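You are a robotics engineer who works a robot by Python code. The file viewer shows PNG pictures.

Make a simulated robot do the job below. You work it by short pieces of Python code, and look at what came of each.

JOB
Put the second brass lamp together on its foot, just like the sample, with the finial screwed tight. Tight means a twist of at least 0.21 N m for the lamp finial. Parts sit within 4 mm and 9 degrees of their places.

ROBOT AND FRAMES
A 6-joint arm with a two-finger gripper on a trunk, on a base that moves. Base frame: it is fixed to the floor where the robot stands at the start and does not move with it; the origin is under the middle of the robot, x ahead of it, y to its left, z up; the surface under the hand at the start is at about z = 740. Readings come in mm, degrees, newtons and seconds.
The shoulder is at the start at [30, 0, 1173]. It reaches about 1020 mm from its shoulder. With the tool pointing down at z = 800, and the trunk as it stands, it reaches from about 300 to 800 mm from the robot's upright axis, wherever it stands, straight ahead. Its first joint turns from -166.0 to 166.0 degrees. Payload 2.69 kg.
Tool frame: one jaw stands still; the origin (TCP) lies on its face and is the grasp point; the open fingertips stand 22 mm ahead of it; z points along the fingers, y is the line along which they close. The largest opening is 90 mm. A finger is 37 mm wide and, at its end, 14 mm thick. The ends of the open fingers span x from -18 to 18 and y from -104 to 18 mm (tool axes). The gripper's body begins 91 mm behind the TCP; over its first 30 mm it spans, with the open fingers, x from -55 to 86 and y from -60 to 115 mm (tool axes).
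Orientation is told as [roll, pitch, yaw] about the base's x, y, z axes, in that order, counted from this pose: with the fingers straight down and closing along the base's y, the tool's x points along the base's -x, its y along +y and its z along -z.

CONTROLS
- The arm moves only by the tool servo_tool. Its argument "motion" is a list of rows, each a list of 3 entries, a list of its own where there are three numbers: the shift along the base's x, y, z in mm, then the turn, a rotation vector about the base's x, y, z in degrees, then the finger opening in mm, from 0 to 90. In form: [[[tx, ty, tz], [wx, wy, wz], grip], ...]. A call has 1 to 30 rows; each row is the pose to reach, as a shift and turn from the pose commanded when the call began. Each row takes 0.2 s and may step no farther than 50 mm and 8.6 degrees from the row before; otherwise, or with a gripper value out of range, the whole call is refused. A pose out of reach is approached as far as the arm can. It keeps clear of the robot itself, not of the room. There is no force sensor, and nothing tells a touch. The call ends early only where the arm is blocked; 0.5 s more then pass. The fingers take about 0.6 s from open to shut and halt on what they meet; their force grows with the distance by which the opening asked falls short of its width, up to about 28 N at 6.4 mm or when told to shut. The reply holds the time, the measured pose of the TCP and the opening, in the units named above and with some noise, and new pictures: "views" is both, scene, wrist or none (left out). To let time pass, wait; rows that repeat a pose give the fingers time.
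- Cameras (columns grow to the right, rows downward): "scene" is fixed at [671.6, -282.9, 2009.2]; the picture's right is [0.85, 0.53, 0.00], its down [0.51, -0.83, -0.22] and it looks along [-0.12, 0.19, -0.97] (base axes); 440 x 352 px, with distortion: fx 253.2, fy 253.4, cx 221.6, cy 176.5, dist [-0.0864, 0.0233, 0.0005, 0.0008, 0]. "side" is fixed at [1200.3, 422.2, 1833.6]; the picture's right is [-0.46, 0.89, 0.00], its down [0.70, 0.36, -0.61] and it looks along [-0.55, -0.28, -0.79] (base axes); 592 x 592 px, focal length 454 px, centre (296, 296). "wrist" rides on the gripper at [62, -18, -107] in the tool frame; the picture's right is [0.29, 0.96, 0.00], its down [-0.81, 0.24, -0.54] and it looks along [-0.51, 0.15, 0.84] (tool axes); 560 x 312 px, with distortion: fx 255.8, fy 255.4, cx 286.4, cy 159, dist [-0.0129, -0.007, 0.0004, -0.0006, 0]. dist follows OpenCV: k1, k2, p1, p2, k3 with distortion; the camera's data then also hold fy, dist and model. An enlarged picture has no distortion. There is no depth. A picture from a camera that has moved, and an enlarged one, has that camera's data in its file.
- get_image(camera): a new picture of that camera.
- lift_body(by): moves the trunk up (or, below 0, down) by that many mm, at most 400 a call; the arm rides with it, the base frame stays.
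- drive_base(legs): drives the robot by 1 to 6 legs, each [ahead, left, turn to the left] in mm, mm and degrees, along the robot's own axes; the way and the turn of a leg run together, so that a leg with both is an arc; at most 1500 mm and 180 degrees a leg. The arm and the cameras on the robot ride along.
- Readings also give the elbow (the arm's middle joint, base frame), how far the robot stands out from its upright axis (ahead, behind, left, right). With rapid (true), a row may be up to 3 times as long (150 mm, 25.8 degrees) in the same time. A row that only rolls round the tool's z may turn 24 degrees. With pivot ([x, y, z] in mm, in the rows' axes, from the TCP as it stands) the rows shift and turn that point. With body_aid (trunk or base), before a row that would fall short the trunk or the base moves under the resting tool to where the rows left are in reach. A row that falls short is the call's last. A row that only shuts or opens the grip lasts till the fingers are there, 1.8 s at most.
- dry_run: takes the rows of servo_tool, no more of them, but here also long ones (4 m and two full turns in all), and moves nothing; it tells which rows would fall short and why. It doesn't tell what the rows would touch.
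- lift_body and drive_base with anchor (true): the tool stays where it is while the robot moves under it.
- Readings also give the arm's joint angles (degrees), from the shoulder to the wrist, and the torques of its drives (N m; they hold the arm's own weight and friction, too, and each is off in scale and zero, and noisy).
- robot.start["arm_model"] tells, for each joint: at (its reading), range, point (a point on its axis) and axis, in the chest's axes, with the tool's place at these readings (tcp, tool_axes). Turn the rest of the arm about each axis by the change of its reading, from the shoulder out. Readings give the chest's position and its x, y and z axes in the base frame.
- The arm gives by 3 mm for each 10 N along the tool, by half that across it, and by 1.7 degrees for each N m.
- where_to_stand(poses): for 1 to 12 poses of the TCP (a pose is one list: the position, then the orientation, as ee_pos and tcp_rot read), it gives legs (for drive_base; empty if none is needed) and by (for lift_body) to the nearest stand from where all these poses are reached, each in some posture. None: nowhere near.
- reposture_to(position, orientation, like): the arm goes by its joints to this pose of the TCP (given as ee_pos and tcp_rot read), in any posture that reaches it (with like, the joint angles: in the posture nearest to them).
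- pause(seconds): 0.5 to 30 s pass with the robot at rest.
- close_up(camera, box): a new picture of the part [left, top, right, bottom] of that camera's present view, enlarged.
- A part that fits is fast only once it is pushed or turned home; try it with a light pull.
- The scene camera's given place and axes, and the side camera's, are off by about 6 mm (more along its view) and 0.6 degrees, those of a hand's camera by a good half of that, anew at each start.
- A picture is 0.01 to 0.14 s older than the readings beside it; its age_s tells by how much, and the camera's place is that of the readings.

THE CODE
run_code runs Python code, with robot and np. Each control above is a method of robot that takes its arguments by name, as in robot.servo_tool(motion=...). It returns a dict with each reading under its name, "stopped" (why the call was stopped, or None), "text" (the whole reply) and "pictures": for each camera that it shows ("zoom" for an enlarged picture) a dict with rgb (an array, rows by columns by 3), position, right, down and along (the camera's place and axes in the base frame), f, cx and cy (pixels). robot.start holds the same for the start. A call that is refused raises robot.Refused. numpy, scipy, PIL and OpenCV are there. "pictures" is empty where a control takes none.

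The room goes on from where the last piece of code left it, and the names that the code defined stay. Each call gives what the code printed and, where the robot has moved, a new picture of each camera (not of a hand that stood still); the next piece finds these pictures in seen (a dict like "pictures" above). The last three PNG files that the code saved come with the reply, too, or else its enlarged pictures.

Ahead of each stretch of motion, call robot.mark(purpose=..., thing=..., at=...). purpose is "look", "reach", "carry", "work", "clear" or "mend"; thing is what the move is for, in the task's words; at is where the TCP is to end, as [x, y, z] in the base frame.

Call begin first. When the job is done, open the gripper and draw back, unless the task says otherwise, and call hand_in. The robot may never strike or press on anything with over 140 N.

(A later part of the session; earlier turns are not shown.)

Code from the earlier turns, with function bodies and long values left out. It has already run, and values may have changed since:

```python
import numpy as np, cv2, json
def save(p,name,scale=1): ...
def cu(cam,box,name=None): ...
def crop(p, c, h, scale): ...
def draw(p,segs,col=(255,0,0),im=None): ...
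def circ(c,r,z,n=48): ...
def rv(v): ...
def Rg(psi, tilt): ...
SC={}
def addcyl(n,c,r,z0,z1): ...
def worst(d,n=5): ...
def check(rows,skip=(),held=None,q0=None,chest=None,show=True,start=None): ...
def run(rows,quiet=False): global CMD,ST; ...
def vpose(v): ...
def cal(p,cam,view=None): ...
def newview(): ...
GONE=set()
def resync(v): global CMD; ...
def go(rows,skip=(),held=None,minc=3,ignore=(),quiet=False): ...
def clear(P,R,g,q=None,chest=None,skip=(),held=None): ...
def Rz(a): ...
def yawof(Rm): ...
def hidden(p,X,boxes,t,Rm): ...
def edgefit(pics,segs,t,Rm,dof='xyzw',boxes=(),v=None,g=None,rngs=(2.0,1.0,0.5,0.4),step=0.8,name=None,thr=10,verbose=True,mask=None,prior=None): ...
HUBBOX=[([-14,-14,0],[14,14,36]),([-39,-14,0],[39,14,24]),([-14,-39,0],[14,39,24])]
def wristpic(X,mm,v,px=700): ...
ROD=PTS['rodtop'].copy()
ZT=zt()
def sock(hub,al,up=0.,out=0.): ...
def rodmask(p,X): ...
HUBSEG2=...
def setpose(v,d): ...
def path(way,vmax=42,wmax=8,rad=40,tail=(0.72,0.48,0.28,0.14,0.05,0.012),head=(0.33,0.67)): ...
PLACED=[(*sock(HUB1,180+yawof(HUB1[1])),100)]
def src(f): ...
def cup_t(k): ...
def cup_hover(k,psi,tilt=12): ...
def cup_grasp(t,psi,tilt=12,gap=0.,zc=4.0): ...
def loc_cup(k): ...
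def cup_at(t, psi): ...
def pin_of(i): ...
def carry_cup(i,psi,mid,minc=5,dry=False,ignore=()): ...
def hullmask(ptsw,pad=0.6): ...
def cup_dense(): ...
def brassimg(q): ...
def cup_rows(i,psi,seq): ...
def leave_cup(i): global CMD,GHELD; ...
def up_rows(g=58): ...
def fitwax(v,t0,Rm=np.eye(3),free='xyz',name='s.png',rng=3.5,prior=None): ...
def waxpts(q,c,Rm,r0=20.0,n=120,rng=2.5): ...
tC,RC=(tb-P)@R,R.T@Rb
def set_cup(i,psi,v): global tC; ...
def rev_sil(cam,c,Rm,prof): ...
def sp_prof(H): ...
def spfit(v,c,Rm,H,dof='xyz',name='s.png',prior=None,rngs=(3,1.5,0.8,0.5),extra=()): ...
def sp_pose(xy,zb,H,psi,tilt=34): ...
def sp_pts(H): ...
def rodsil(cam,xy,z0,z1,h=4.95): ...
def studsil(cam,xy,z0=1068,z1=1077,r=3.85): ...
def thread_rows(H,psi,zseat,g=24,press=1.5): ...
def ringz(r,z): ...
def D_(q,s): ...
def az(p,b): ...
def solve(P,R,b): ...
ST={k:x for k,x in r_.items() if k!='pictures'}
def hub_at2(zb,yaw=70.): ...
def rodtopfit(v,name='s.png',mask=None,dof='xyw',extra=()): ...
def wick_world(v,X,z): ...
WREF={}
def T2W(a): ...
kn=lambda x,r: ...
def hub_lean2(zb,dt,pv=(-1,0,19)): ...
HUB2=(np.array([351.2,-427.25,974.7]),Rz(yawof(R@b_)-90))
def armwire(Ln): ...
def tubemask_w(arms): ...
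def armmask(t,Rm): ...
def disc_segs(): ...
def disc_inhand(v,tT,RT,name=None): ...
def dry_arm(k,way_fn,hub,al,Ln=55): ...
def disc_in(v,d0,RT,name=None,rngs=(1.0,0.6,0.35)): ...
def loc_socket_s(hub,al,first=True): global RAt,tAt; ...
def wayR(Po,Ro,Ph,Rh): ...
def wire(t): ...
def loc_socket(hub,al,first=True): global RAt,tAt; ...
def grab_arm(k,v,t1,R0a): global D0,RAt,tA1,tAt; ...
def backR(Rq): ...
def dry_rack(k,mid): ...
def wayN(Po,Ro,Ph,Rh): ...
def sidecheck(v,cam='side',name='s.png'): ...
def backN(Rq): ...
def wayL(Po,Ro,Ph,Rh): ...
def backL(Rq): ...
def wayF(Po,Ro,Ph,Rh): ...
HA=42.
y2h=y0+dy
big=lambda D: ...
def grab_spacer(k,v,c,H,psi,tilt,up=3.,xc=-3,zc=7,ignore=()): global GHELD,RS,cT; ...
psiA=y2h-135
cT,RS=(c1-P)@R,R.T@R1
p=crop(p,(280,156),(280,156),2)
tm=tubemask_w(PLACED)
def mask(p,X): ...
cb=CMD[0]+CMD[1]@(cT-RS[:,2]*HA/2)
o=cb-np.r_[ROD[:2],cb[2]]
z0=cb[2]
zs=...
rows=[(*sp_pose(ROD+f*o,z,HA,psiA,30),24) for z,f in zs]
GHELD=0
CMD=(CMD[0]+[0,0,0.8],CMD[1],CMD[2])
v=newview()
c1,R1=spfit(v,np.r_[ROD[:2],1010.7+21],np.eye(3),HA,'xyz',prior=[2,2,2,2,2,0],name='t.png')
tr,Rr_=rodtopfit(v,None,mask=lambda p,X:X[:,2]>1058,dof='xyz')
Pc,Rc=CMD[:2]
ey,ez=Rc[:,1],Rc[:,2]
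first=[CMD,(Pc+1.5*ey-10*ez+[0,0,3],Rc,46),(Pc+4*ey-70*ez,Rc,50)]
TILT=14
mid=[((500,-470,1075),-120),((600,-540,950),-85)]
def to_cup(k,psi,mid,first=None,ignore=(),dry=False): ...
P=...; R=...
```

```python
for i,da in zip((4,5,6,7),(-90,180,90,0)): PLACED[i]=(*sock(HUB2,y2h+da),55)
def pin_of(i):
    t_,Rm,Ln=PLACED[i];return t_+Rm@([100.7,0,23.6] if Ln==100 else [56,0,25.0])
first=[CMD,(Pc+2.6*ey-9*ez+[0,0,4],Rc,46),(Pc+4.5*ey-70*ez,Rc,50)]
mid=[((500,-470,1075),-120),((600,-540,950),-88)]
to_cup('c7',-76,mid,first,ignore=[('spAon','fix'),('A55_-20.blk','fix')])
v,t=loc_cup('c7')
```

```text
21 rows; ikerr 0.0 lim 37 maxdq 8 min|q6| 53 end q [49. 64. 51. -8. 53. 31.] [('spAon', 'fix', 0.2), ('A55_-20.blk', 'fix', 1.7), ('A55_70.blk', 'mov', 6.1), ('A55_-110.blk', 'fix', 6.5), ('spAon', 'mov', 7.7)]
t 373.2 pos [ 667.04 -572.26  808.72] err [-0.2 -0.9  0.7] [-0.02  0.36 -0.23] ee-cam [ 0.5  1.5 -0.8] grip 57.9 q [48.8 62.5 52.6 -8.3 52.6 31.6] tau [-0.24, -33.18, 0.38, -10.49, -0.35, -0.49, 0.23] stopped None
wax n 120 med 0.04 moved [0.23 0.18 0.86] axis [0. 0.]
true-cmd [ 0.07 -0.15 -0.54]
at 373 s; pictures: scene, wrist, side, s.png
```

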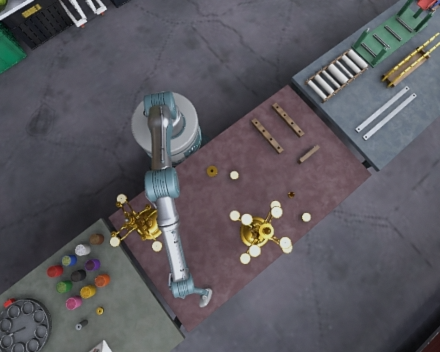

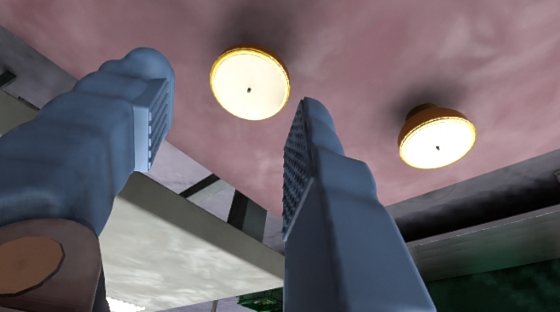

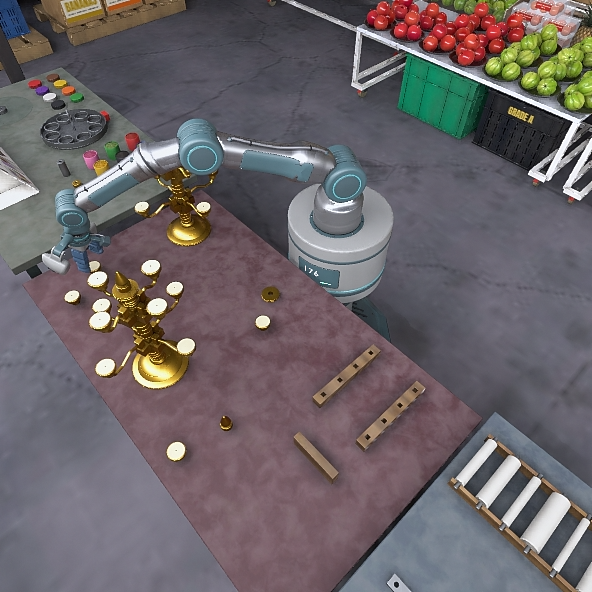

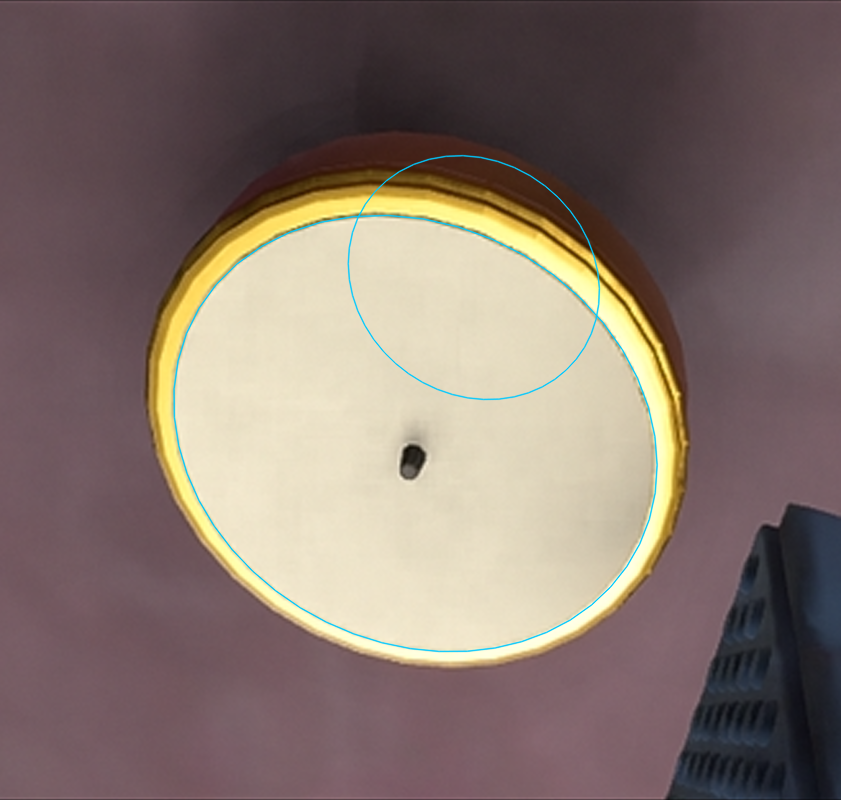

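```python
def grab_cup(k,v,t,psi,tilt=12):
    global GHELD,tC,RC
    resync(v);Pq,Rq=cup_grasp(t,psi,tilt);ey=Rq[:,1];up=np.array([0,0,1.]);o=CMD[0]-Pq;h=o[2];lat=o-h*up
    rows=[(Pq+h*0.8*up+0.5*lat+1.6*ey,Rq,57),(Pq+h*0.5*up+2.6*ey,Rq,56),(Pq+h*0.22*up+2*ey,Rq,55),(Pq+2*up+1.1*ey,Rq,53),(Pq+0.2*ey,Rq,50),(Pq,Rq,45),(Pq,Rq,34)]
    GHELD=45;go(rows,skip=[k],minc=3);GONE.add(k);SC.pop(k)
    v=newview();t1,R1=fitwax(v,t,free='xyz',name='t.png');fitwax(v,t1,free='xyzuv',name=None);setpose(v,np.array([0,0,t1[2]-ZT]));t1[2]=ZT
    P,R=vpose(v);tC,RC=(t1-P)@R,R.T@R1;print('rim centre in tool',tC+RC@[0,0,28.3]);resync(v);return v
def loc_pin(i,v=None,img='brass'):
    global tC,RC
    v=newview() if v is None else v;P,R=vpose(v)
    t1,R1=fitwax(v,P+R@tC,R@RC,free='xyz',name=None);fitwax(v,t1,R1,free='xyzuv',name=None);d=(t1-P)@R-tC;tC=tC+0.5*d;t1=P+R@tC
    tp=pin_of(i);Rm=PLACED[i][1]@rv([0,np.radians(1.7),0]);q=wristpic(tp,22,v,700);qb=brassimg(q)
    dc=(np.array(q['position'])-tp)@Rm;a0=np.arctan2(dc[1],dc[0])
    def arc(r,z,w): a=a0+np.radians(np.linspace(-w,w,31));return np.c_[r*np.cos(a),r*np.sin(a),np.full(31,z)]
    segs=[arc(11.03,-1.7,88),arc(11.03,-0.6,125)[:5],arc(11.03,-0.6,125)[-5:]]
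    if img!='brass':
        qb=dict(q,rgb=np.clip((np.asarray(q['rgb'])/255.)**0.6*255,0,255).astype(np.uint8));segs+=[arc(10.25,0,110),arc(3.85,0,70)]
    hm=hullmask(cup_dense()@R1.T+t1,1.0)
    t2,_=edgefit([qb],segs,tp,Rm,'xy',(),v,rngs=(4,2.5,1.2) if img=='brass' else (0.8,0.5),step=0.4,thr=10 if img=='brass' else 3,mask=hm,verbose=False)
    t3,_=edgefit([qb],segs,t2,Rm,'xyz',(),v,rngs=(1.0,0.6,0.4) if img=='brass' else (0.5,0.35),step=0.4,thr=10 if img=='brass' else 3,mask=hm,verbose=True)
    los=(t2-q['position']);los/=np.linalg.norm(los);t4=t3-0.7*los*((t3-t2)@los)
    sg=[s@Rm.T+t4 for s in segs[:3]+[circ([0,0],3.9,0,24)]]+[circ([0,0],12,0,48)@R1.T+t1]
    save(np.hstack([D_(q,sg),qb['rgb']]),'s.png')
    print('xy fit',t2-tp,'xyz fit',t3-tp);setpose(v,t4-tp);P,R=vpose(v)
    print('cup bottom - seat',P+R@tC-tp,'true-cmd',P-CMD[0]);return v
v=grab_cup('c7',v,t,-76,TILT)
assert 41<ST['gripper_width']<44
mid=[((610,-575,960),-84),((480,-560,1095),-100)]
carry_cup(4,-112,mid,dry=True)
carry_cup(4,-112,mid);v=loc_pin(4)
```

```text
7 rows; ikerr 0.0 lim 50 maxdq 1 min|q6| 49 end q [49. 65. 53. -8. 49. 31.] [('table', 'fix', 6.5), ('table', 'mov', 10.1), ('c6', 'fix', 56.6), ('A55_70.pin', 'fore', 67.8), ('A55_-20.disc', 'fore', 67.9)]
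t 376.1 pos [ 663.76 -572.57  772.28] err [ 0.2 -0.4  0.3] [-0.21 -0.24  0.19] ee-cam [-0.2  1.4  0.3] grip 42.4 q [49.1 64.4 54.6 -8.2 48.2 31.3] tau [-0.28, -34.4, 0.68, -9.73, -0.34, -0.49, 0.19] stopped None
wax n 120 med 0.10 moved [1.4  0.82 0.92] axis [0. 0.]
wax n 120 med 0.03 moved [ 0.06 -0.42 -0.13] axis [-0.05  0.55]
rim centre in tool [  0.16 -21.15   3.41]
19 rows; ikerr 0.1 lim 45 maxdq 6 min|q6| 48 end q [ 69.  19.  90. -11.  61.  48.] [('table', 'held', 8.5), ('A55_-110.pin', 'held', 9.7), ('table', 'fix', 14.3), ('A55_-110.disc', 'held', 17.0), ('table', 'mov', 17.7)]
[[ 49.  64.  55.  -8.  48.  31.]
 [ 49.  63.  53.  -8.  51.  31.]
 [ 50.  56.  55.  -8.  56.  32.]
 [ 52.  49.  57.  -8.  62.  35.]
 [ 55.  42.  61.  -9.  66.  38.]
 [ 58.  35.  65.  -9.  70.  42.]
 [ 63.  27.  74. -10.  69.  45.]
 [ 67.  20.  85. -10.  65.  47.]
 [ 69.  18.  89. -11.  63.  47.]
 [ 69.  19.  90. -11.  62.  48.]] [('table', 'held', 8.5), ('A55_-110.pin', 'held', 9.7), ('table', 'fix', 14.3), ('A55_-110.disc', 'held', 17.0), ('table', 'mov', 17.7), ('A55_-110.pin', 'fix', 25.5), ('A55_-110.tube', 'held', 27.0), ('A55_-110.disc', 'fix', 27.6), ('A55_-110.pin', 'mov', 29.3), ('A55_-110.disc', 'mov', 32.5)]
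19 rows; ikerr 0.1 lim 45 maxdq 6 min|q6| 48 end q [ 69.  19.  90. -11.  61.  48.] [('table', 'held', 8.5), ('A55_-110.pin', 'held', 9.7), ('table', 'fix', 14.3), ('A55_-110.disc', 'held', 17.0), ('table', 'mov', 17.7)]
t 380.1 pos [ 345.06 -513.54 1077.65] err [1.1 0.5 3.2] [ 0.16 -0.04  0.12] ee-cam [-0.2  1.3  0.4] grip 42.4 q [ 68.5  18.3  89.4 -10.8  62.1  47.5] tau [0.47, -20.73, 0.82, -11.57, -0.36, -0.32, 0.13] stopped None
wax n 103 med 0.04 moved [ 0.1  -0.01  0.07] axis [-0.01 -0.18]
wax n 105 med 0.03 moved [-0.35 -0.55 -0.44] axis [0.33 0.23]
edgefit [ 325.73 -506.46 1023.73] [-108.86    1.7     0.  ] moved [0.01 0.02 0.03] n [61] med 0.05 sd [0.21 0.45 1.02]
xy fit [1.67 0.26 0.  ] xyz fit [1.68 0.28 0.03]
cup bottom - seat [-0.56  0.96 22.51] true-cmd [-0.6   0.89  3.45]
at 380 s; pictures: scene, wrist, side, t.png, s.png
```

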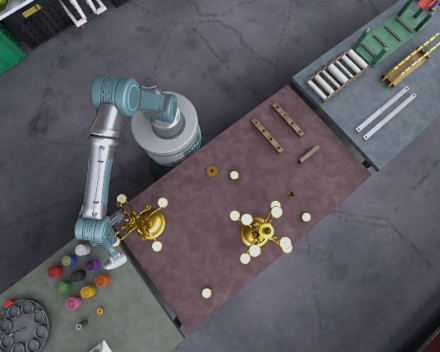

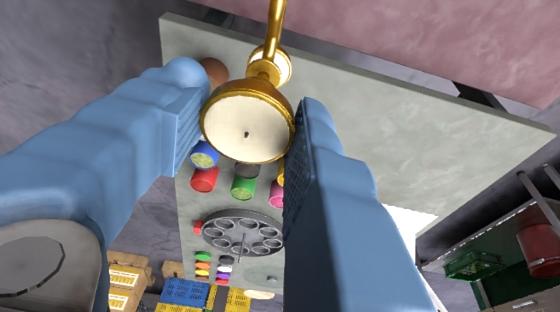

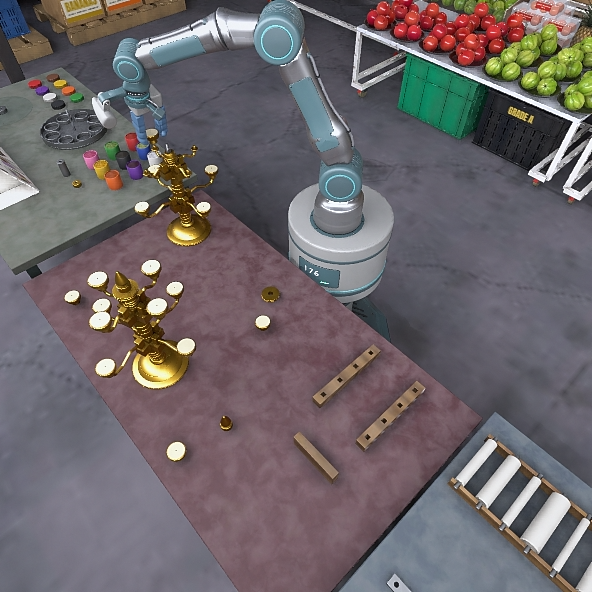

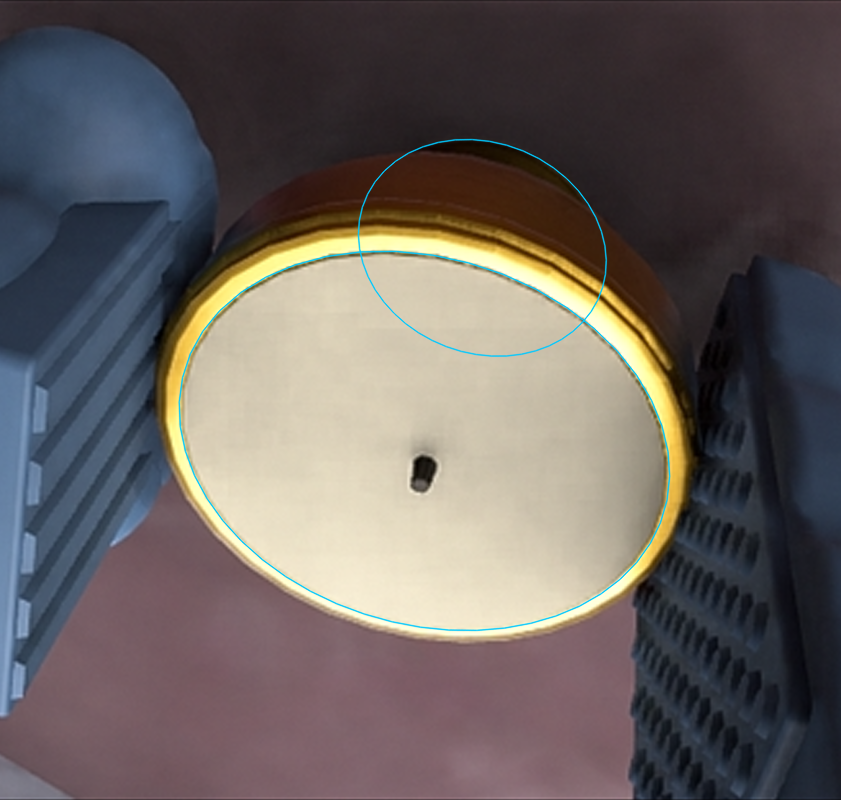

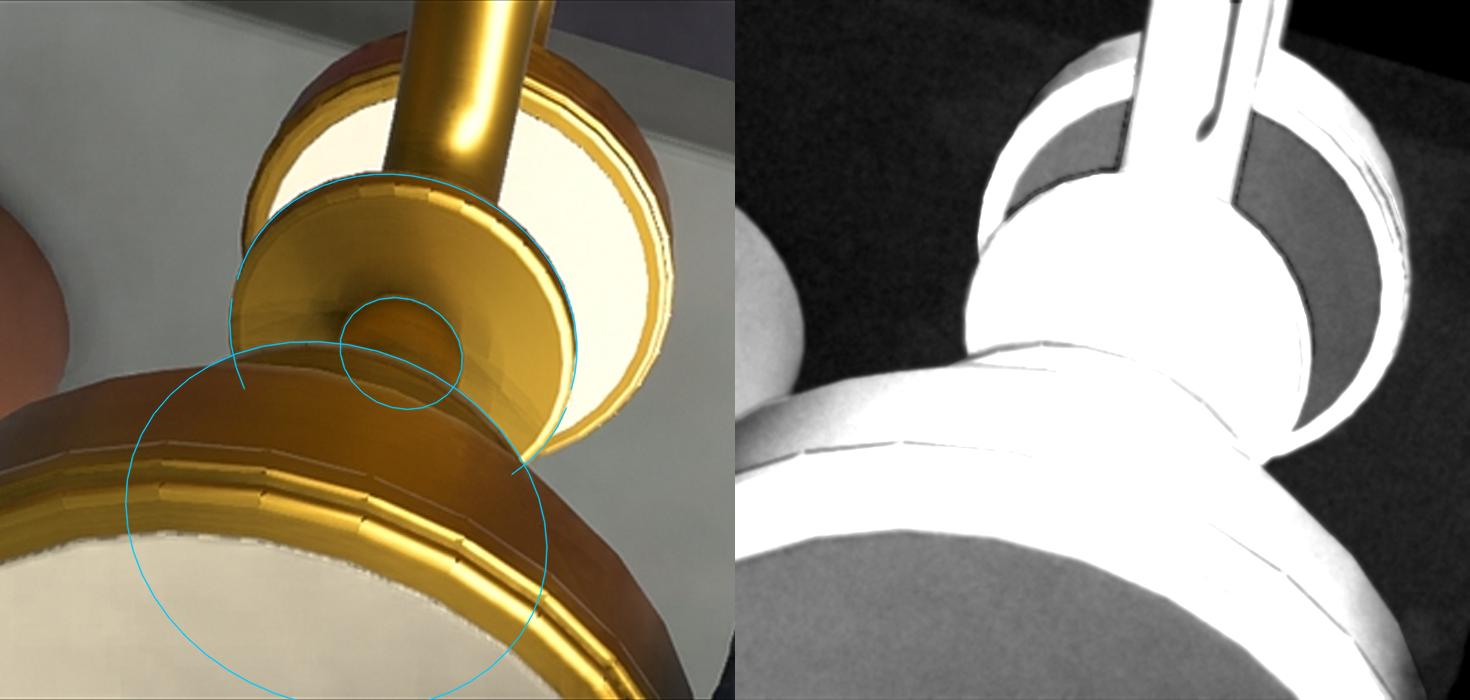

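```python
def cup_gap(i,name='s.png'):
    v=newview();P,R=vpose(v);t1=P+R@tC;R1=R@RC;print('by readings',t1-pin_of(i))
    q=wristpic(t1+[0,0,8],30,v,700);save(draw(q,[circ([0,0],r,h,48)@R1.T+t1 for r,h in((12,0),(20,31))],(0,200,255)),name);return v
v=set_cup(4,-112,v)
```

```text
t 382.2 pos [ 342.7  -514.62 1055.24] err [-1.3 -1.   1.4] [0.05 0.03 0.15] ee-cam [ 1.7 -0.3 -1.8] grip 42.4 q [ 68.6  19.2  91.7 -11.2  58.9  48.1] tau [0.26, -17.9, 0.91, -8.35, -0.31, 0.14, 0.23] stopped None
by readings [-0.33 -0.74 -1.05]
at 382 s; pictures: scene, wrist, side, s.png
```

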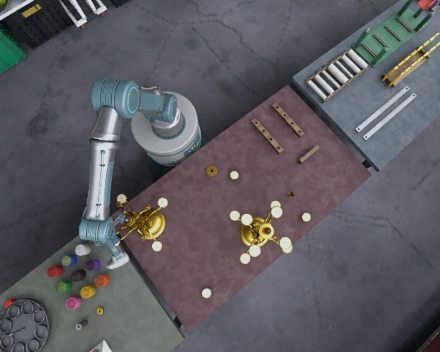

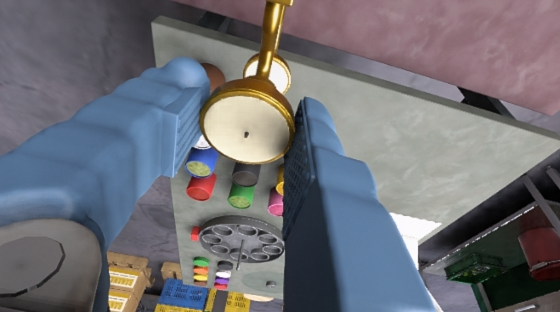

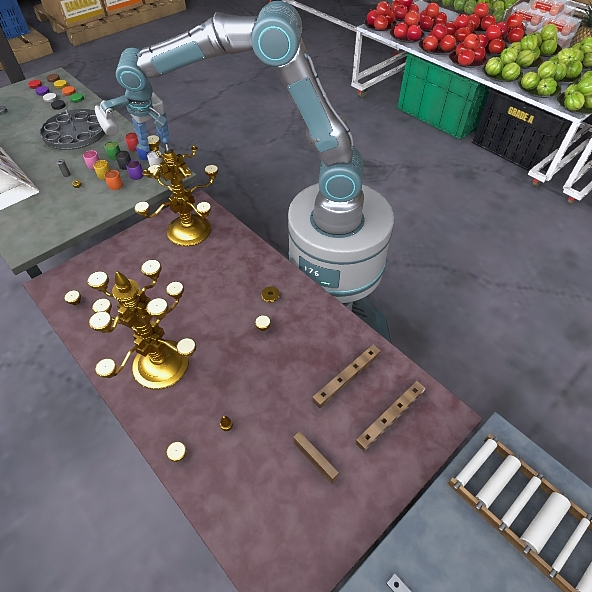

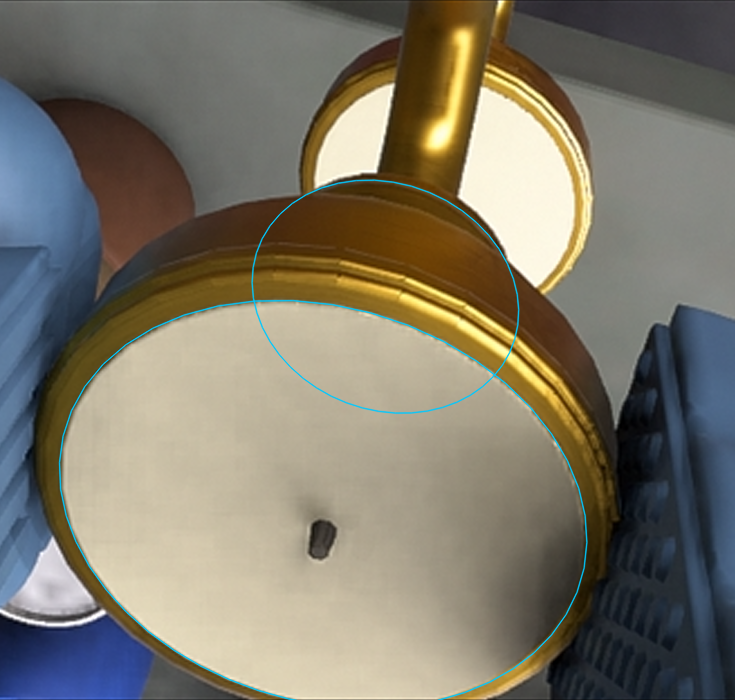

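```python
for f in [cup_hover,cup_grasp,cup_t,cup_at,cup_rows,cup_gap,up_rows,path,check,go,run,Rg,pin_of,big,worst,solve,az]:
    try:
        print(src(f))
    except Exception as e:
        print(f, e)
for i in range(8): print(i,pin_of(i))
print(cup_t('c6'),cup_t('c5'),cup_t('c3'))
```

```text
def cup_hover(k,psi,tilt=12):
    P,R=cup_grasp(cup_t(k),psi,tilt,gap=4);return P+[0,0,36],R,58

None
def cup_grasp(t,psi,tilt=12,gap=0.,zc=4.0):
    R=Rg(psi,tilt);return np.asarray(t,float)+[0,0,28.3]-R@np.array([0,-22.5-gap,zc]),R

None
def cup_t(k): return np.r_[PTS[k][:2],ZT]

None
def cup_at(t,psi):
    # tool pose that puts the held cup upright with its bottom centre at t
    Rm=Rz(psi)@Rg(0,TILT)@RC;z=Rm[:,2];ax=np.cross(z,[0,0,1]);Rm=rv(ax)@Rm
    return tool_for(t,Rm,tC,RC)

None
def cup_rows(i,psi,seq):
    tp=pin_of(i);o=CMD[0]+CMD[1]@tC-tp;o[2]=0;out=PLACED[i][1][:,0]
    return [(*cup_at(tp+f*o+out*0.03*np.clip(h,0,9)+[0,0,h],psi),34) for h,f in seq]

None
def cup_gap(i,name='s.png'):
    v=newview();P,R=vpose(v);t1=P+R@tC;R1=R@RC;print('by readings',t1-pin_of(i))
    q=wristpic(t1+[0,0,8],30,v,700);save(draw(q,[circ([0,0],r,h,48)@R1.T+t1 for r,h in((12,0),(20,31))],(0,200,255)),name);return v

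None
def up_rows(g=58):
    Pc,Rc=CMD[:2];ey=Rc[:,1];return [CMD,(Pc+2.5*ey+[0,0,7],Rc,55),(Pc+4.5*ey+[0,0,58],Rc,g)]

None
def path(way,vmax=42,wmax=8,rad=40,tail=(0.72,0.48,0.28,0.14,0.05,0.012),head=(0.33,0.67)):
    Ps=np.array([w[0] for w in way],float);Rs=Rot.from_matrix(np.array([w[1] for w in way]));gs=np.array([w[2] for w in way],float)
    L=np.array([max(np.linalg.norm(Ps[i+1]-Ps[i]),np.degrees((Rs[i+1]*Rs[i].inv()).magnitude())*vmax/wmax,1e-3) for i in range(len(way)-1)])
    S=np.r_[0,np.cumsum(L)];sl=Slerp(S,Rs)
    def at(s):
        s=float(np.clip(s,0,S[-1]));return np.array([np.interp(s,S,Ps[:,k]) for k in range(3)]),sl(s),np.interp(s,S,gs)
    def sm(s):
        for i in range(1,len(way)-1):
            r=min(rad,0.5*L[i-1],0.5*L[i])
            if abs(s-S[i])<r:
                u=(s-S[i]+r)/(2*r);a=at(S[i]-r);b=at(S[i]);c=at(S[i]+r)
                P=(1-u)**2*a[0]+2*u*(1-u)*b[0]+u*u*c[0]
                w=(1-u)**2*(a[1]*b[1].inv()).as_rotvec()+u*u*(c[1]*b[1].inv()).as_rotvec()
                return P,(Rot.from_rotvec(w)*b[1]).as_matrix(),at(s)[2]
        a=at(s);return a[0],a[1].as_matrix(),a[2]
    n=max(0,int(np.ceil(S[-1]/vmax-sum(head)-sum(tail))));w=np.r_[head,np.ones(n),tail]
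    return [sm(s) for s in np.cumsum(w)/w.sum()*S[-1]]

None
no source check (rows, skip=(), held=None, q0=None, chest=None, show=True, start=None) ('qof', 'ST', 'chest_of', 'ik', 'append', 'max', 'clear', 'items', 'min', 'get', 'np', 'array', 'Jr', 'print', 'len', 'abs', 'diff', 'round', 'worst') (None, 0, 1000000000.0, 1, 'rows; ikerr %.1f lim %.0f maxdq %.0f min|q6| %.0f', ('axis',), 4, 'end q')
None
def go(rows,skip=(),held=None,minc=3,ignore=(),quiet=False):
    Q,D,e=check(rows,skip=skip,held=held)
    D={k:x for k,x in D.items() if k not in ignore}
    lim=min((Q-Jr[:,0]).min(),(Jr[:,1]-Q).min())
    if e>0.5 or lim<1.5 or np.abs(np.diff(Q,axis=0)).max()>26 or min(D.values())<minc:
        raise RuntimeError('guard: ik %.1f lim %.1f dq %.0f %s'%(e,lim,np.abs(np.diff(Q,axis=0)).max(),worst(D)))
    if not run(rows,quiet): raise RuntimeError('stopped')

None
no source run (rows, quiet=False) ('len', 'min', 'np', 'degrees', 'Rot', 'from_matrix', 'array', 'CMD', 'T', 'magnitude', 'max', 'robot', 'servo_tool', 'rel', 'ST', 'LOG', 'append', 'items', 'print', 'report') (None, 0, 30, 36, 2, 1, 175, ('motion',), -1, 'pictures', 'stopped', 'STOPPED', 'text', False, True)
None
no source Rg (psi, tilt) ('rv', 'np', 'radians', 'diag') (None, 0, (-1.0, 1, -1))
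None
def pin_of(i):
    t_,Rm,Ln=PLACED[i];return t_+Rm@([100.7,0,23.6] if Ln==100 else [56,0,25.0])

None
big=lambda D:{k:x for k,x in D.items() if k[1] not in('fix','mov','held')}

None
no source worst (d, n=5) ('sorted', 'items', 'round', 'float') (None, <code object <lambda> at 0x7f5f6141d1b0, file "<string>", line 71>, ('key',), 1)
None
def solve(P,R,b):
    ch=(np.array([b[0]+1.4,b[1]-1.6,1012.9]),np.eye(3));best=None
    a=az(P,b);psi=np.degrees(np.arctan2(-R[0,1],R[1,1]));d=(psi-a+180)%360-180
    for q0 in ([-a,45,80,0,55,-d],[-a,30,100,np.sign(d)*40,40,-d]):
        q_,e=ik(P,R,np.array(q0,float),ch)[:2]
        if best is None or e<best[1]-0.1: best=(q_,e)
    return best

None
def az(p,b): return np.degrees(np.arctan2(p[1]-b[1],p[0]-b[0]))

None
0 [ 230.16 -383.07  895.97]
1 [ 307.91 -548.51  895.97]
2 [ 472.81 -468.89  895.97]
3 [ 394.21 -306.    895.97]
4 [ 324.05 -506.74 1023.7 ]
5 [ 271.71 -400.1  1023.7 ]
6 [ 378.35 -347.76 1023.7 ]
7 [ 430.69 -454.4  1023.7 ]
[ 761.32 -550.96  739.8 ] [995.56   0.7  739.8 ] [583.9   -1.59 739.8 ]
at 382 s; pictures: none, as the robot has not moved
```

```python
print(ST['joints'] if 'joints' in ST else ST.keys())
print(az(cup_t('c6'),(140.5,42.2)))
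old=TILT
TILT=21
to_cup('c6',-44,[((470,-545,1110),-85),((680,-555,960),-52)],dry=True)
TILT=old
```

```text
dict_keys(['stopped', 'text', 'time_s', 'ee_pos', 'tcp_rot', 'gripper_width', 'joint angles', 'joint torques', 'elbow', "joints allow a turn about the tool's z of", 'trunk travel left (down, up)', 'robot x, y, heading', 'stands out', 'chest position', 'chest axes', 'pictures'])
-43.694535739139354
22 rows; ikerr 0.0 lim 42 maxdq 5 min|q6| 47 end q [43. 67. 45. -0. 47.  1.] [('c6', 'fix', 8.5), ('A55_-110.disc', 'fix', 18.0), ('c6', 'mov', 19.0), ('A55_-110.pin', 'fix', 21.6), ('A55_-110.disc', 'mov', 24.1)]
[[ 69.  19.  92. -11.  59.  48.]
 [ 68.  19.  88. -11.  62.  48.]
 [ 65.  20.  82. -11.  65.  43.]
 [ 61.  24.  78. -10.  61.  33.]
 [ 57.  29.  75.  -9.  57.  24.]
 [ 53.  36.  71.  -6.  53.  17.]
 [ 50.  44.  63.  -3.  52.   8.]
 [ 47.  53.  55.  -1.  51.   3.]
 [ 44.  62.  46.  -1.  51.   1.]
 [ 43.  66.  44.  -0.  49.   1.]
 [ 43.  67.  45.  -0.  47.   1.]
 [ 43.  67.  45.  -0.  47.   1.]] [('c6', 'fix', 8.5), ('A55_-110.disc', 'fix', 18.0), ('c6', 'mov', 19.0), ('A55_-110.pin', 'fix', 21.6), ('A55_-110.disc', 'mov', 24.1), ('A55_-110.pin', 'mov', 26.0), ('A55_-110.tube', 'fix', 28.7), ('A55_-110.tube', 'mov', 34.2)] [('sample.L4', 'mount', 42.6), ('rod', 'cam', 50.5), ('sample.yl', 'mount', 69.7), ('spAon', 'cam', 73.9)]
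at 382 s; pictures: none, as the robot has not moved
```

```python
leave_cup(4)
TILT=21
to_cup('c6',-44,[((470,-545,1110),-85),((680,-555,960),-52)],ignore=[('cup4','fix')])
v,t=loc_cup('c6')
```

```text
22 rows; ikerr 0.0 lim 42 maxdq 5 min|q6| 47 end q [43. 67. 45. -0. 47.  1.] [('cup4', 'fix', 0.1), ('c6', 'fix', 8.5), ('cup4', 'mov', 8.5), ('A55_-110.disc', 'fix', 18.6), ('c6', 'mov', 19.0)]
t 387.7 pos [ 780.08 -532.08  805.62] err [ 1.4 -1.2 -2.2] [ 0.14 -0.14 -0.22] ee-cam [-1.4  1.7 -0.7] grip 57.3 q [43.  65.8 47.6 -0.2 45.3  1.2] tau [0.46, -35.04, 0.8, -10.42, -0.3, -0.78, 0.15] stopped None
wax n 120 med 0.11 moved [0.6  0.32 0.76] axis [0. 0.]
true-cmd [ 0.69 -0.34 -3.33]
at 388 s; pictures: scene, wrist, side, s.png
```

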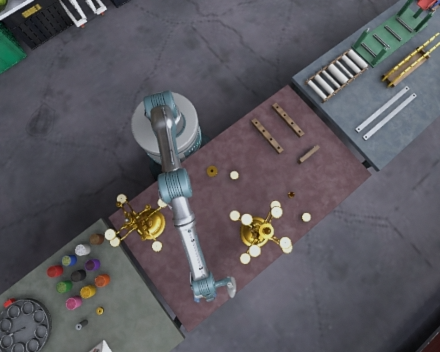

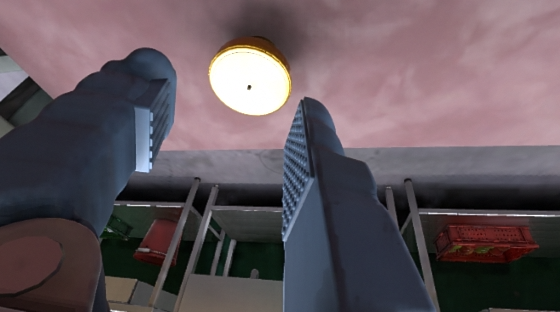

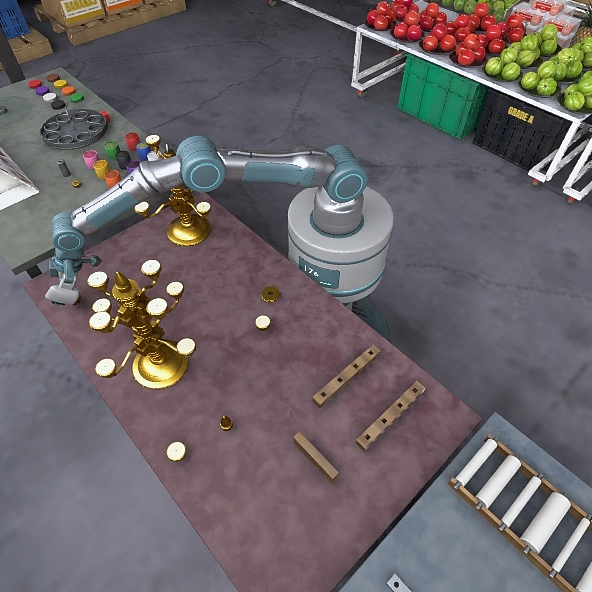

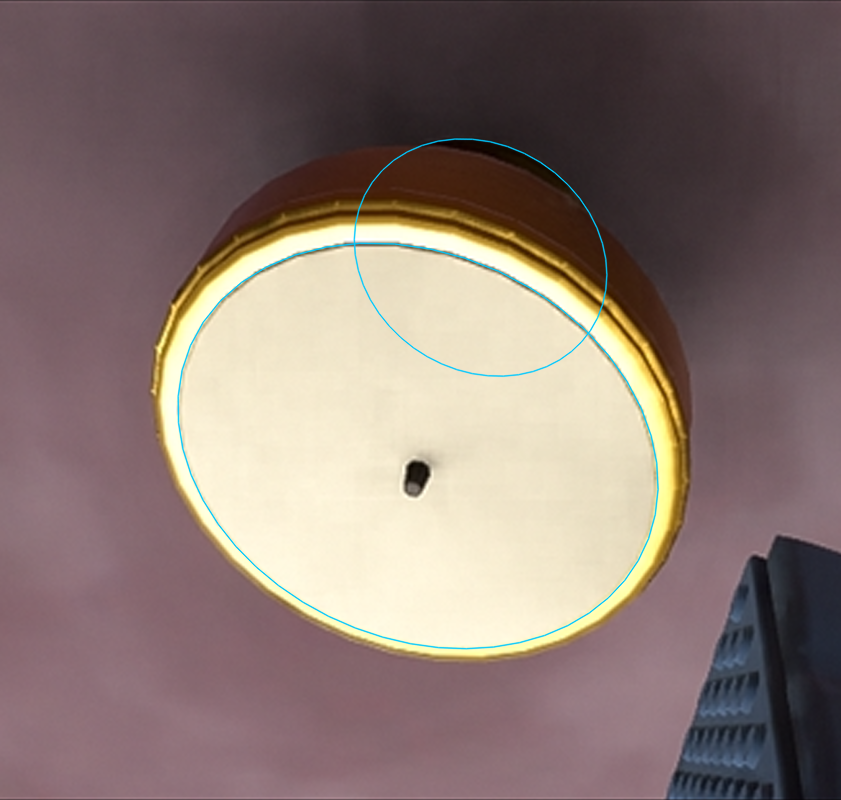

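```python
v=grab_cup('c6',v,t,-44,TILT)
carry_cup(7,-25,[((640,-510,1010),-36),((510,-460,1100),-27)],dry=True)
```

```text
7 rows; ikerr 0.1 lim 44 maxdq 2 min|q6| 44 end q [43. 69. 46. -0. 44.  1.] [('table', 'fix', 5.0), ('table', 'mov', 8.5), ('sample.L4', 'mount', 42.8), ('sample.yl', 'mount', 66.7), ('sample.L4', 'wrist', 78.8)]
t 389.8 pos [ 776.39 -534.07  773.06] err [-0.1 -0.6  1.2] [ 0.06 -0.04  0.15] ee-cam [0.2 1.8 0.8] grip 42.6 q [43.3 68.3 47.6  0.  42.8  0.4] tau [0.79, -33.64, 0.63, -9.71, -0.18, -0.32, 0.2] stopped None
wax n 120 med 0.07 moved [0.76 1.4  1.35] axis [0. 0.]
wax n 120 med 0.04 moved [-0.16  0.08  0.1 ] axis [ 0.15 -0.03]
rim centre in tool [  0.34 -21.14   4.17]
19 rows; ikerr 0.0 lim 44 maxdq 7 min|q6| 43 end q [ 67.  11. 101.  17.  53. -50.] [('table', 'held', 8.4), ('A55_-20.pin', 'held', 10.6), ('table', 'fix', 13.6), ('A55_-20.disc', 'held', 17.0), ('table', 'mov', 17.0)]
[[ 43.  68.  48.   0.  43.   0.]
 [ 43.  67.  46.  -0.  46.   1.]
 [ 45.  57.  56.   2.  46.  -4.]
 [ 48.  47.  66.   4.  47. -11.]
 [ 51.  37.  73.   7.  50. -18.]
 [ 55.  28.  81.  10.  52. -27.]
 [ 59.  19.  88.  13.  56. -38.]
 [ 65.  12.  97.  16.  56. -47.]
 [ 67.  11. 100.  17.  54. -50.]
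 [ 67.  11. 101.  17.  53. -50.]] [('table', 'held', 8.4), ('A55_-20.pin', 'held', 10.6), ('table', 'fix', 13.6), ('A55_-20.disc', 'held', 17.0), ('table', 'mov', 17.0), ('A55_-20.pin', 'fix', 23.2), ('A55_-20.disc', 'fix', 25.4), ('A55_-20.tube', 'held', 27.0), ('A55_-20.pin', 'mov', 30.4), ('A55_-20.disc', 'mov', 32.4)]
at 390 s; pictures: scene, wrist, side, t.png
```

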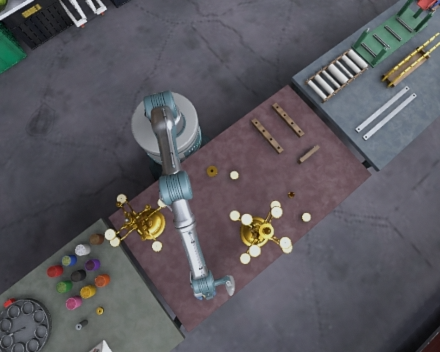

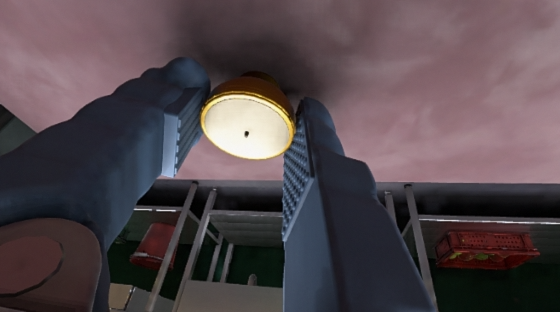

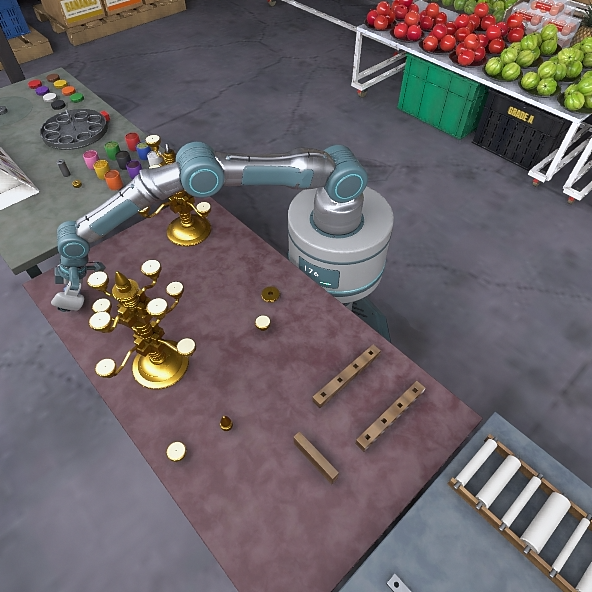

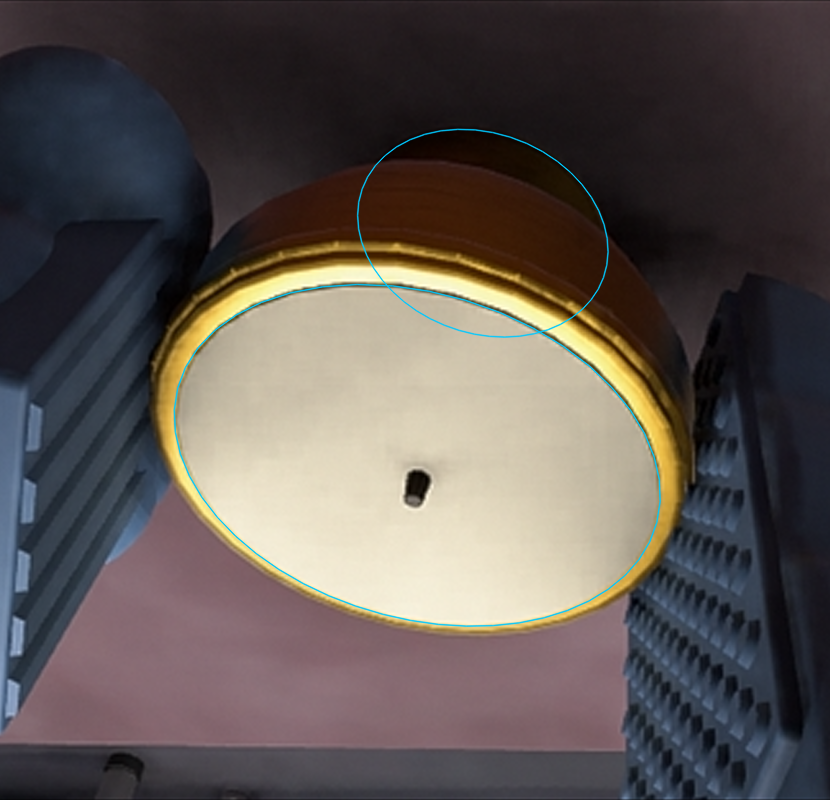

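```python
carry_cup(7,-25,[((640,-510,1010),-36),((510,-460,1100),-27)])
v=loc_pin(7)
```

```text
19 rows; ikerr 0.0 lim 44 maxdq 7 min|q6| 43 end q [ 67.  11. 101.  17.  53. -50.] [('table', 'held', 8.4), ('A55_-20.pin', 'held', 10.6), ('table', 'fix', 13.6), ('A55_-20.disc', 'held', 17.0), ('table', 'mov', 17.0)]
t 393.8 pos [ 439.7  -436.86 1075.98] err [ 1.1 -2.1  0.9] [ 0.17  0.19 -0.08] ee-cam [-0.   1.3 -0.7] grip 42.6 q [ 66.4  11.2 101.1  17.2  53.  -50.1] tau [0.57, -17.7, 0.6, -11.53, 0.32, -0.55, 0.1] stopped None
wax n 120 med 0.15 moved [-0.97  0.54  1.36] axis [ 0.15 -0.2 ]
wax n 120 med 0.10 moved [ 1.45 -0.91 -0.56] axis [-1.06  0.72]
edgefit [ 431.49 -453.58 1025.12] [-18.86   1.7   -0.  ] moved [-0.79  0.35  1.42] n [73] med 0.04 sd [0.36 0.17 0.59]
xy fit [1.58 0.47 0.  ] xyz fit [0.8  0.82 1.42]
cup bottom - seat [-0.85 -1.63 19.77] true-cmd [-0.26 -2.02  0.14]
at 394 s; pictures: scene, wrist, side, s.png
```

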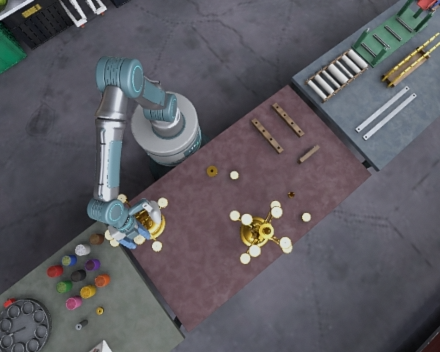

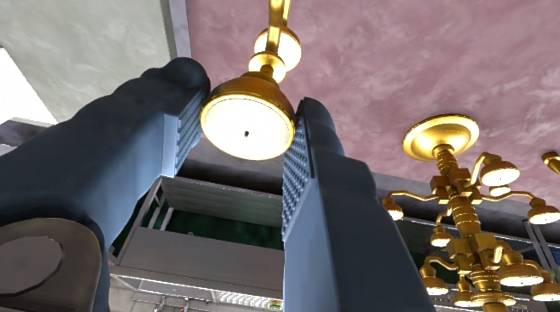

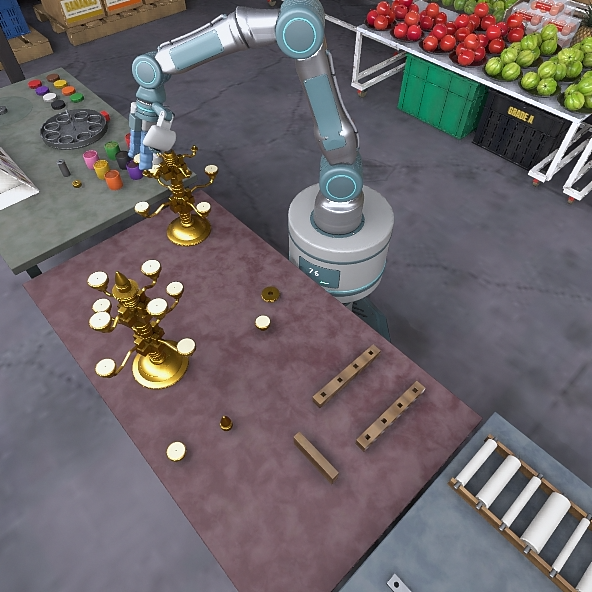

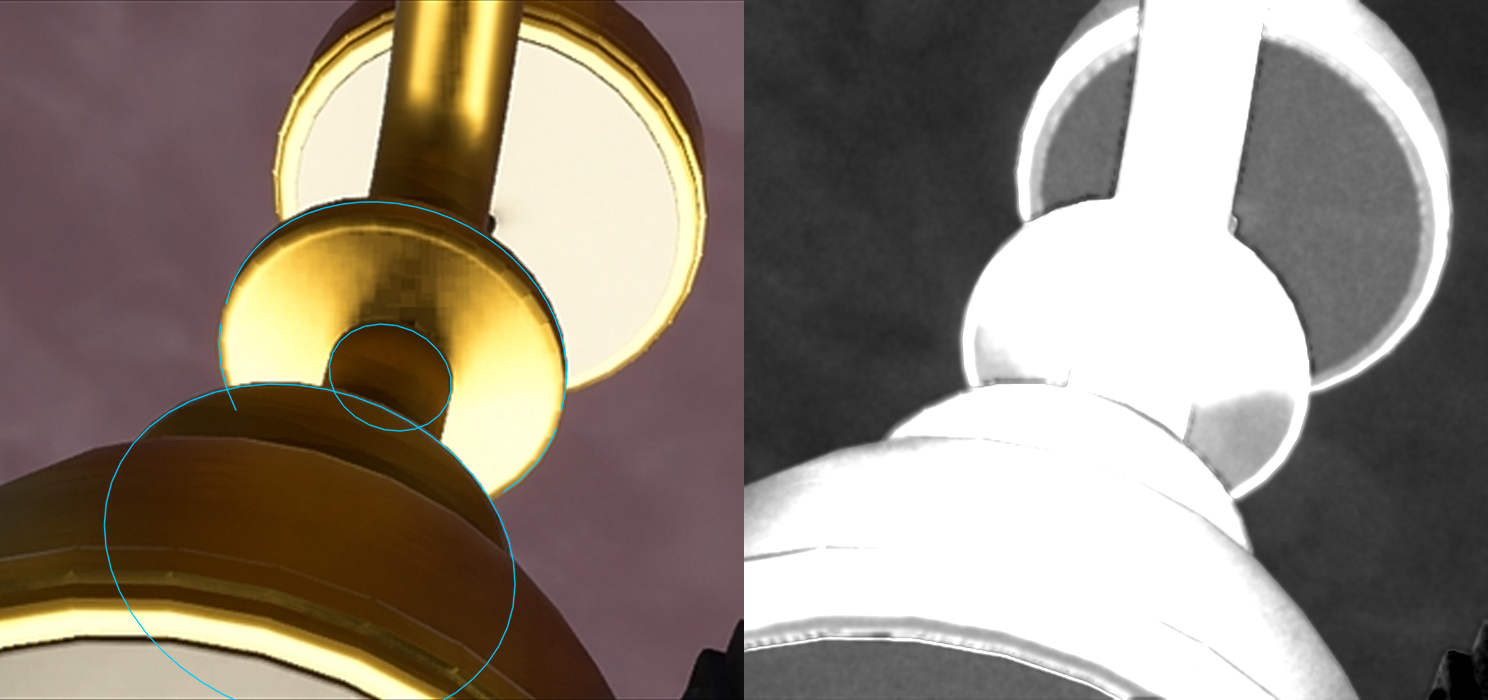

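```python
v=set_cup(7,-25,v)
```

```text
t 396.1 pos [ 439.89 -433.85 1055.79] err [1.2 1.  2. ] [-0.49  0.1   0.1 ] ee-cam [-0.5  1.2 -0.3] grip 42.6 q [ 66.1  11.4 104.   18.   49.4 -51.3] tau [0.6, -15.26, 1.03, -7.83, -0.21, 0.12, 0.24] stopped None
by readings [0.62 1.54 0.44]
at 396 s; pictures: scene, wrist, side, s.png
```

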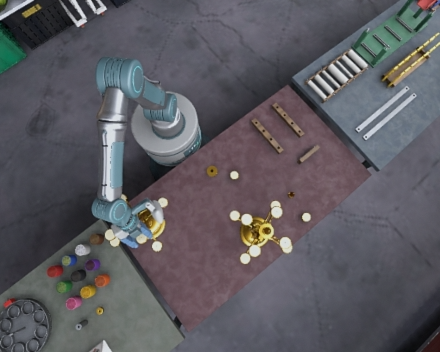

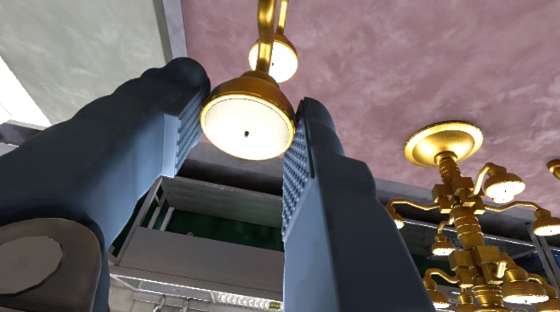

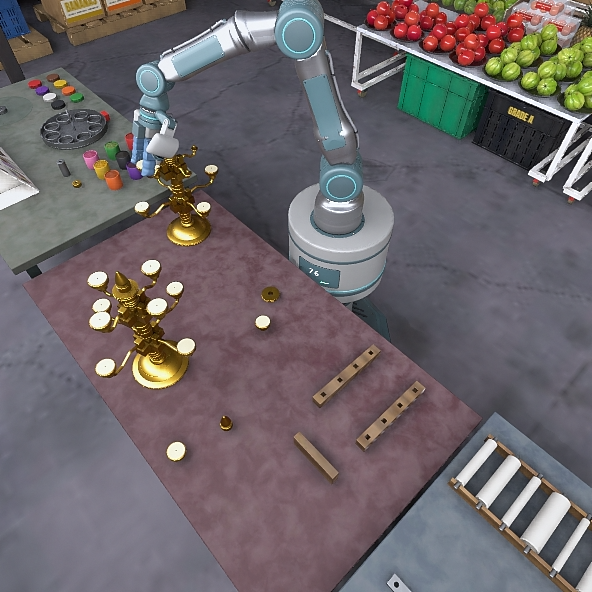

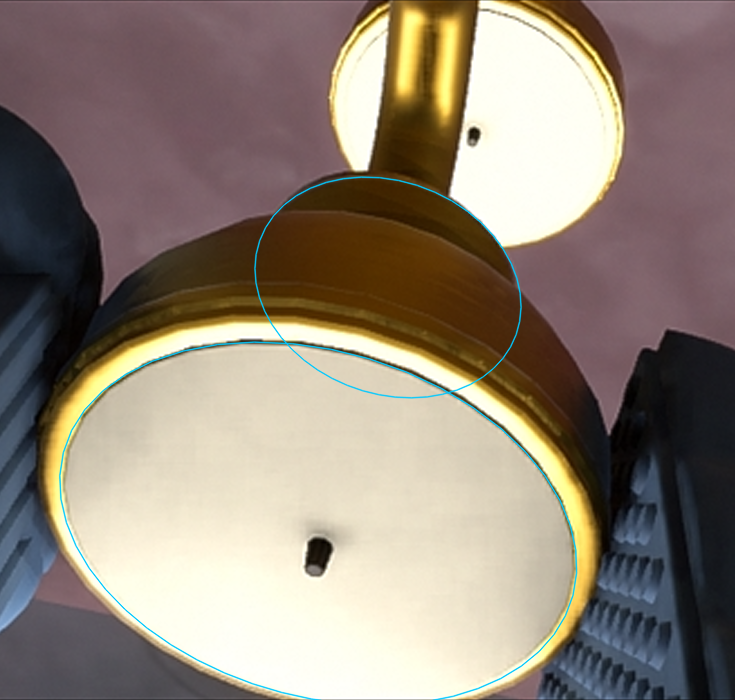

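```python
TILT=20
for psi in (-3,-15):
    to_cup('c5',psi,[((540,-280,1110),-22),((660,20,1010),-8),((900,50,900),psi)],dry=True)
TILT=21
```

```text
30 rows; ikerr 0.1 lim 27 maxdq 13 min|q6| 34 end q [ 1. 66. 47. -1. 47.  3.] [('sample.L2', 'mov', 2.8), ('c5', 'fix', 8.6), ('A55_-20.disc', 'fix', 15.3), ('A55_-20.pin', 'fix', 19.3), ('c5', 'mov', 19.3)]
[[ 66.  11. 104.  18.  49. -51.]
 [ 66.  11. 101.  17.  53. -50.]
 [ 62.   7. 101.  15.  56. -44.]
 [ 52.   3. 106.  12.  54. -35.]
 [ 41.   0. 110.   9.  51. -25.]
 [ 31.  -1. 116.   6.  46. -17.]
 [ 20.  -1. 119.   3.  42.  -8.]
 [  9.   2. 120.  -1.  38.   2.]
 [  2.   9. 116.  -4.  35.   9.]
 [  0.  21. 106.  -4.  34.   8.]
 [ -1.  32.  92.  -3.  36.   7.]
 [ -1.  44.  76.  -2.  40.   5.]
 [  0.  59.  52.  -1.  49.   3.]
 [  1.  65.  47.  -1.  48.   3.]
 [  1.  66.  47.  -1.  47.   3.]
 [  1.  66.  47.  -1.  47.   3.]] [('sample.L2', 'mov', 2.8), ('c5', 'fix', 8.6), ('A55_-20.disc', 'fix', 15.3), ('A55_-20.pin', 'fix', 19.3), ('c5', 'mov', 19.3), ('A55_-20.disc', 'mov', 25.3), ('A55_-20.tube', 'fix', 26.6), ('A55_-20.pin', 'mov', 28.3)] [('sample.L2', 'cam', 37.9), ('rod', 'cam', 41.6), ('sample.U2', 'wrist', 52.8), ('sample.L2', 'palm', 56.7)]
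30 rows; ikerr 0.1 lim 27 maxdq 14 min|q6| 34 end q [-1. 68. 43. -7. 50. 19.] [('sample.L2', 'mov', 4.1), ('c5', 'fix', 8.7), ('A55_-20.disc', 'fix', 15.3), ('c5', 'mov', 19.3), ('A55_-20.pin', 'fix', 19.3)]
[[ 66.  11. 104.  18.  49. -51.]
 [ 66.  11. 101.  17.  53. -50.]
 [ 62.   7. 101.  15.  56. -44.]
 [ 52.   3. 106.  12.  54. -35.]
 [ 41.   0. 110.   9.  51. -25.]
 [ 31.  -1. 116.   6.  46. -17.]
 [ 20.  -0. 119.   3.  42.  -8.]
 [  9.   3. 120.  -1.  38.   2.]
 [  1.  10. 116.  -5.  35.  11.]
 [ -1.  21. 105.  -7.  34.  17.]
 [ -2.  33.  91.  -8.  37.  21.]
 [ -2.  46.  74.  -9.  42.  22.]
 [ -1.  61.  49.  -7.  51.  19.]
 [ -1.  67.  43.  -7.  51.  19.]
 [ -1.  68.  43.  -7.  50.  19.]
 [ -1.  68.  43.  -7.  50.  19.]] [('sample.L2', 'mov', 4.1), ('c5', 'fix', 8.7), ('A55_-20.disc', 'fix', 15.3), ('c5', 'mov', 19.3), ('A55_-20.pin', 'fix', 19.3), ('A55_-20.disc', 'mov', 25.4), ('A55_-20.tube', 'fix', 26.6), ('A55_-20.pin', 'mov', 28.4)] [('rod', 'cam', 41.6), ('sample.L2', 'palm', 58.6), ('sample.L2', 'cam', 60.7), ('spAon', 'cam', 62.3)]
at 396 s; pictures: none, as the robot has not moved
```

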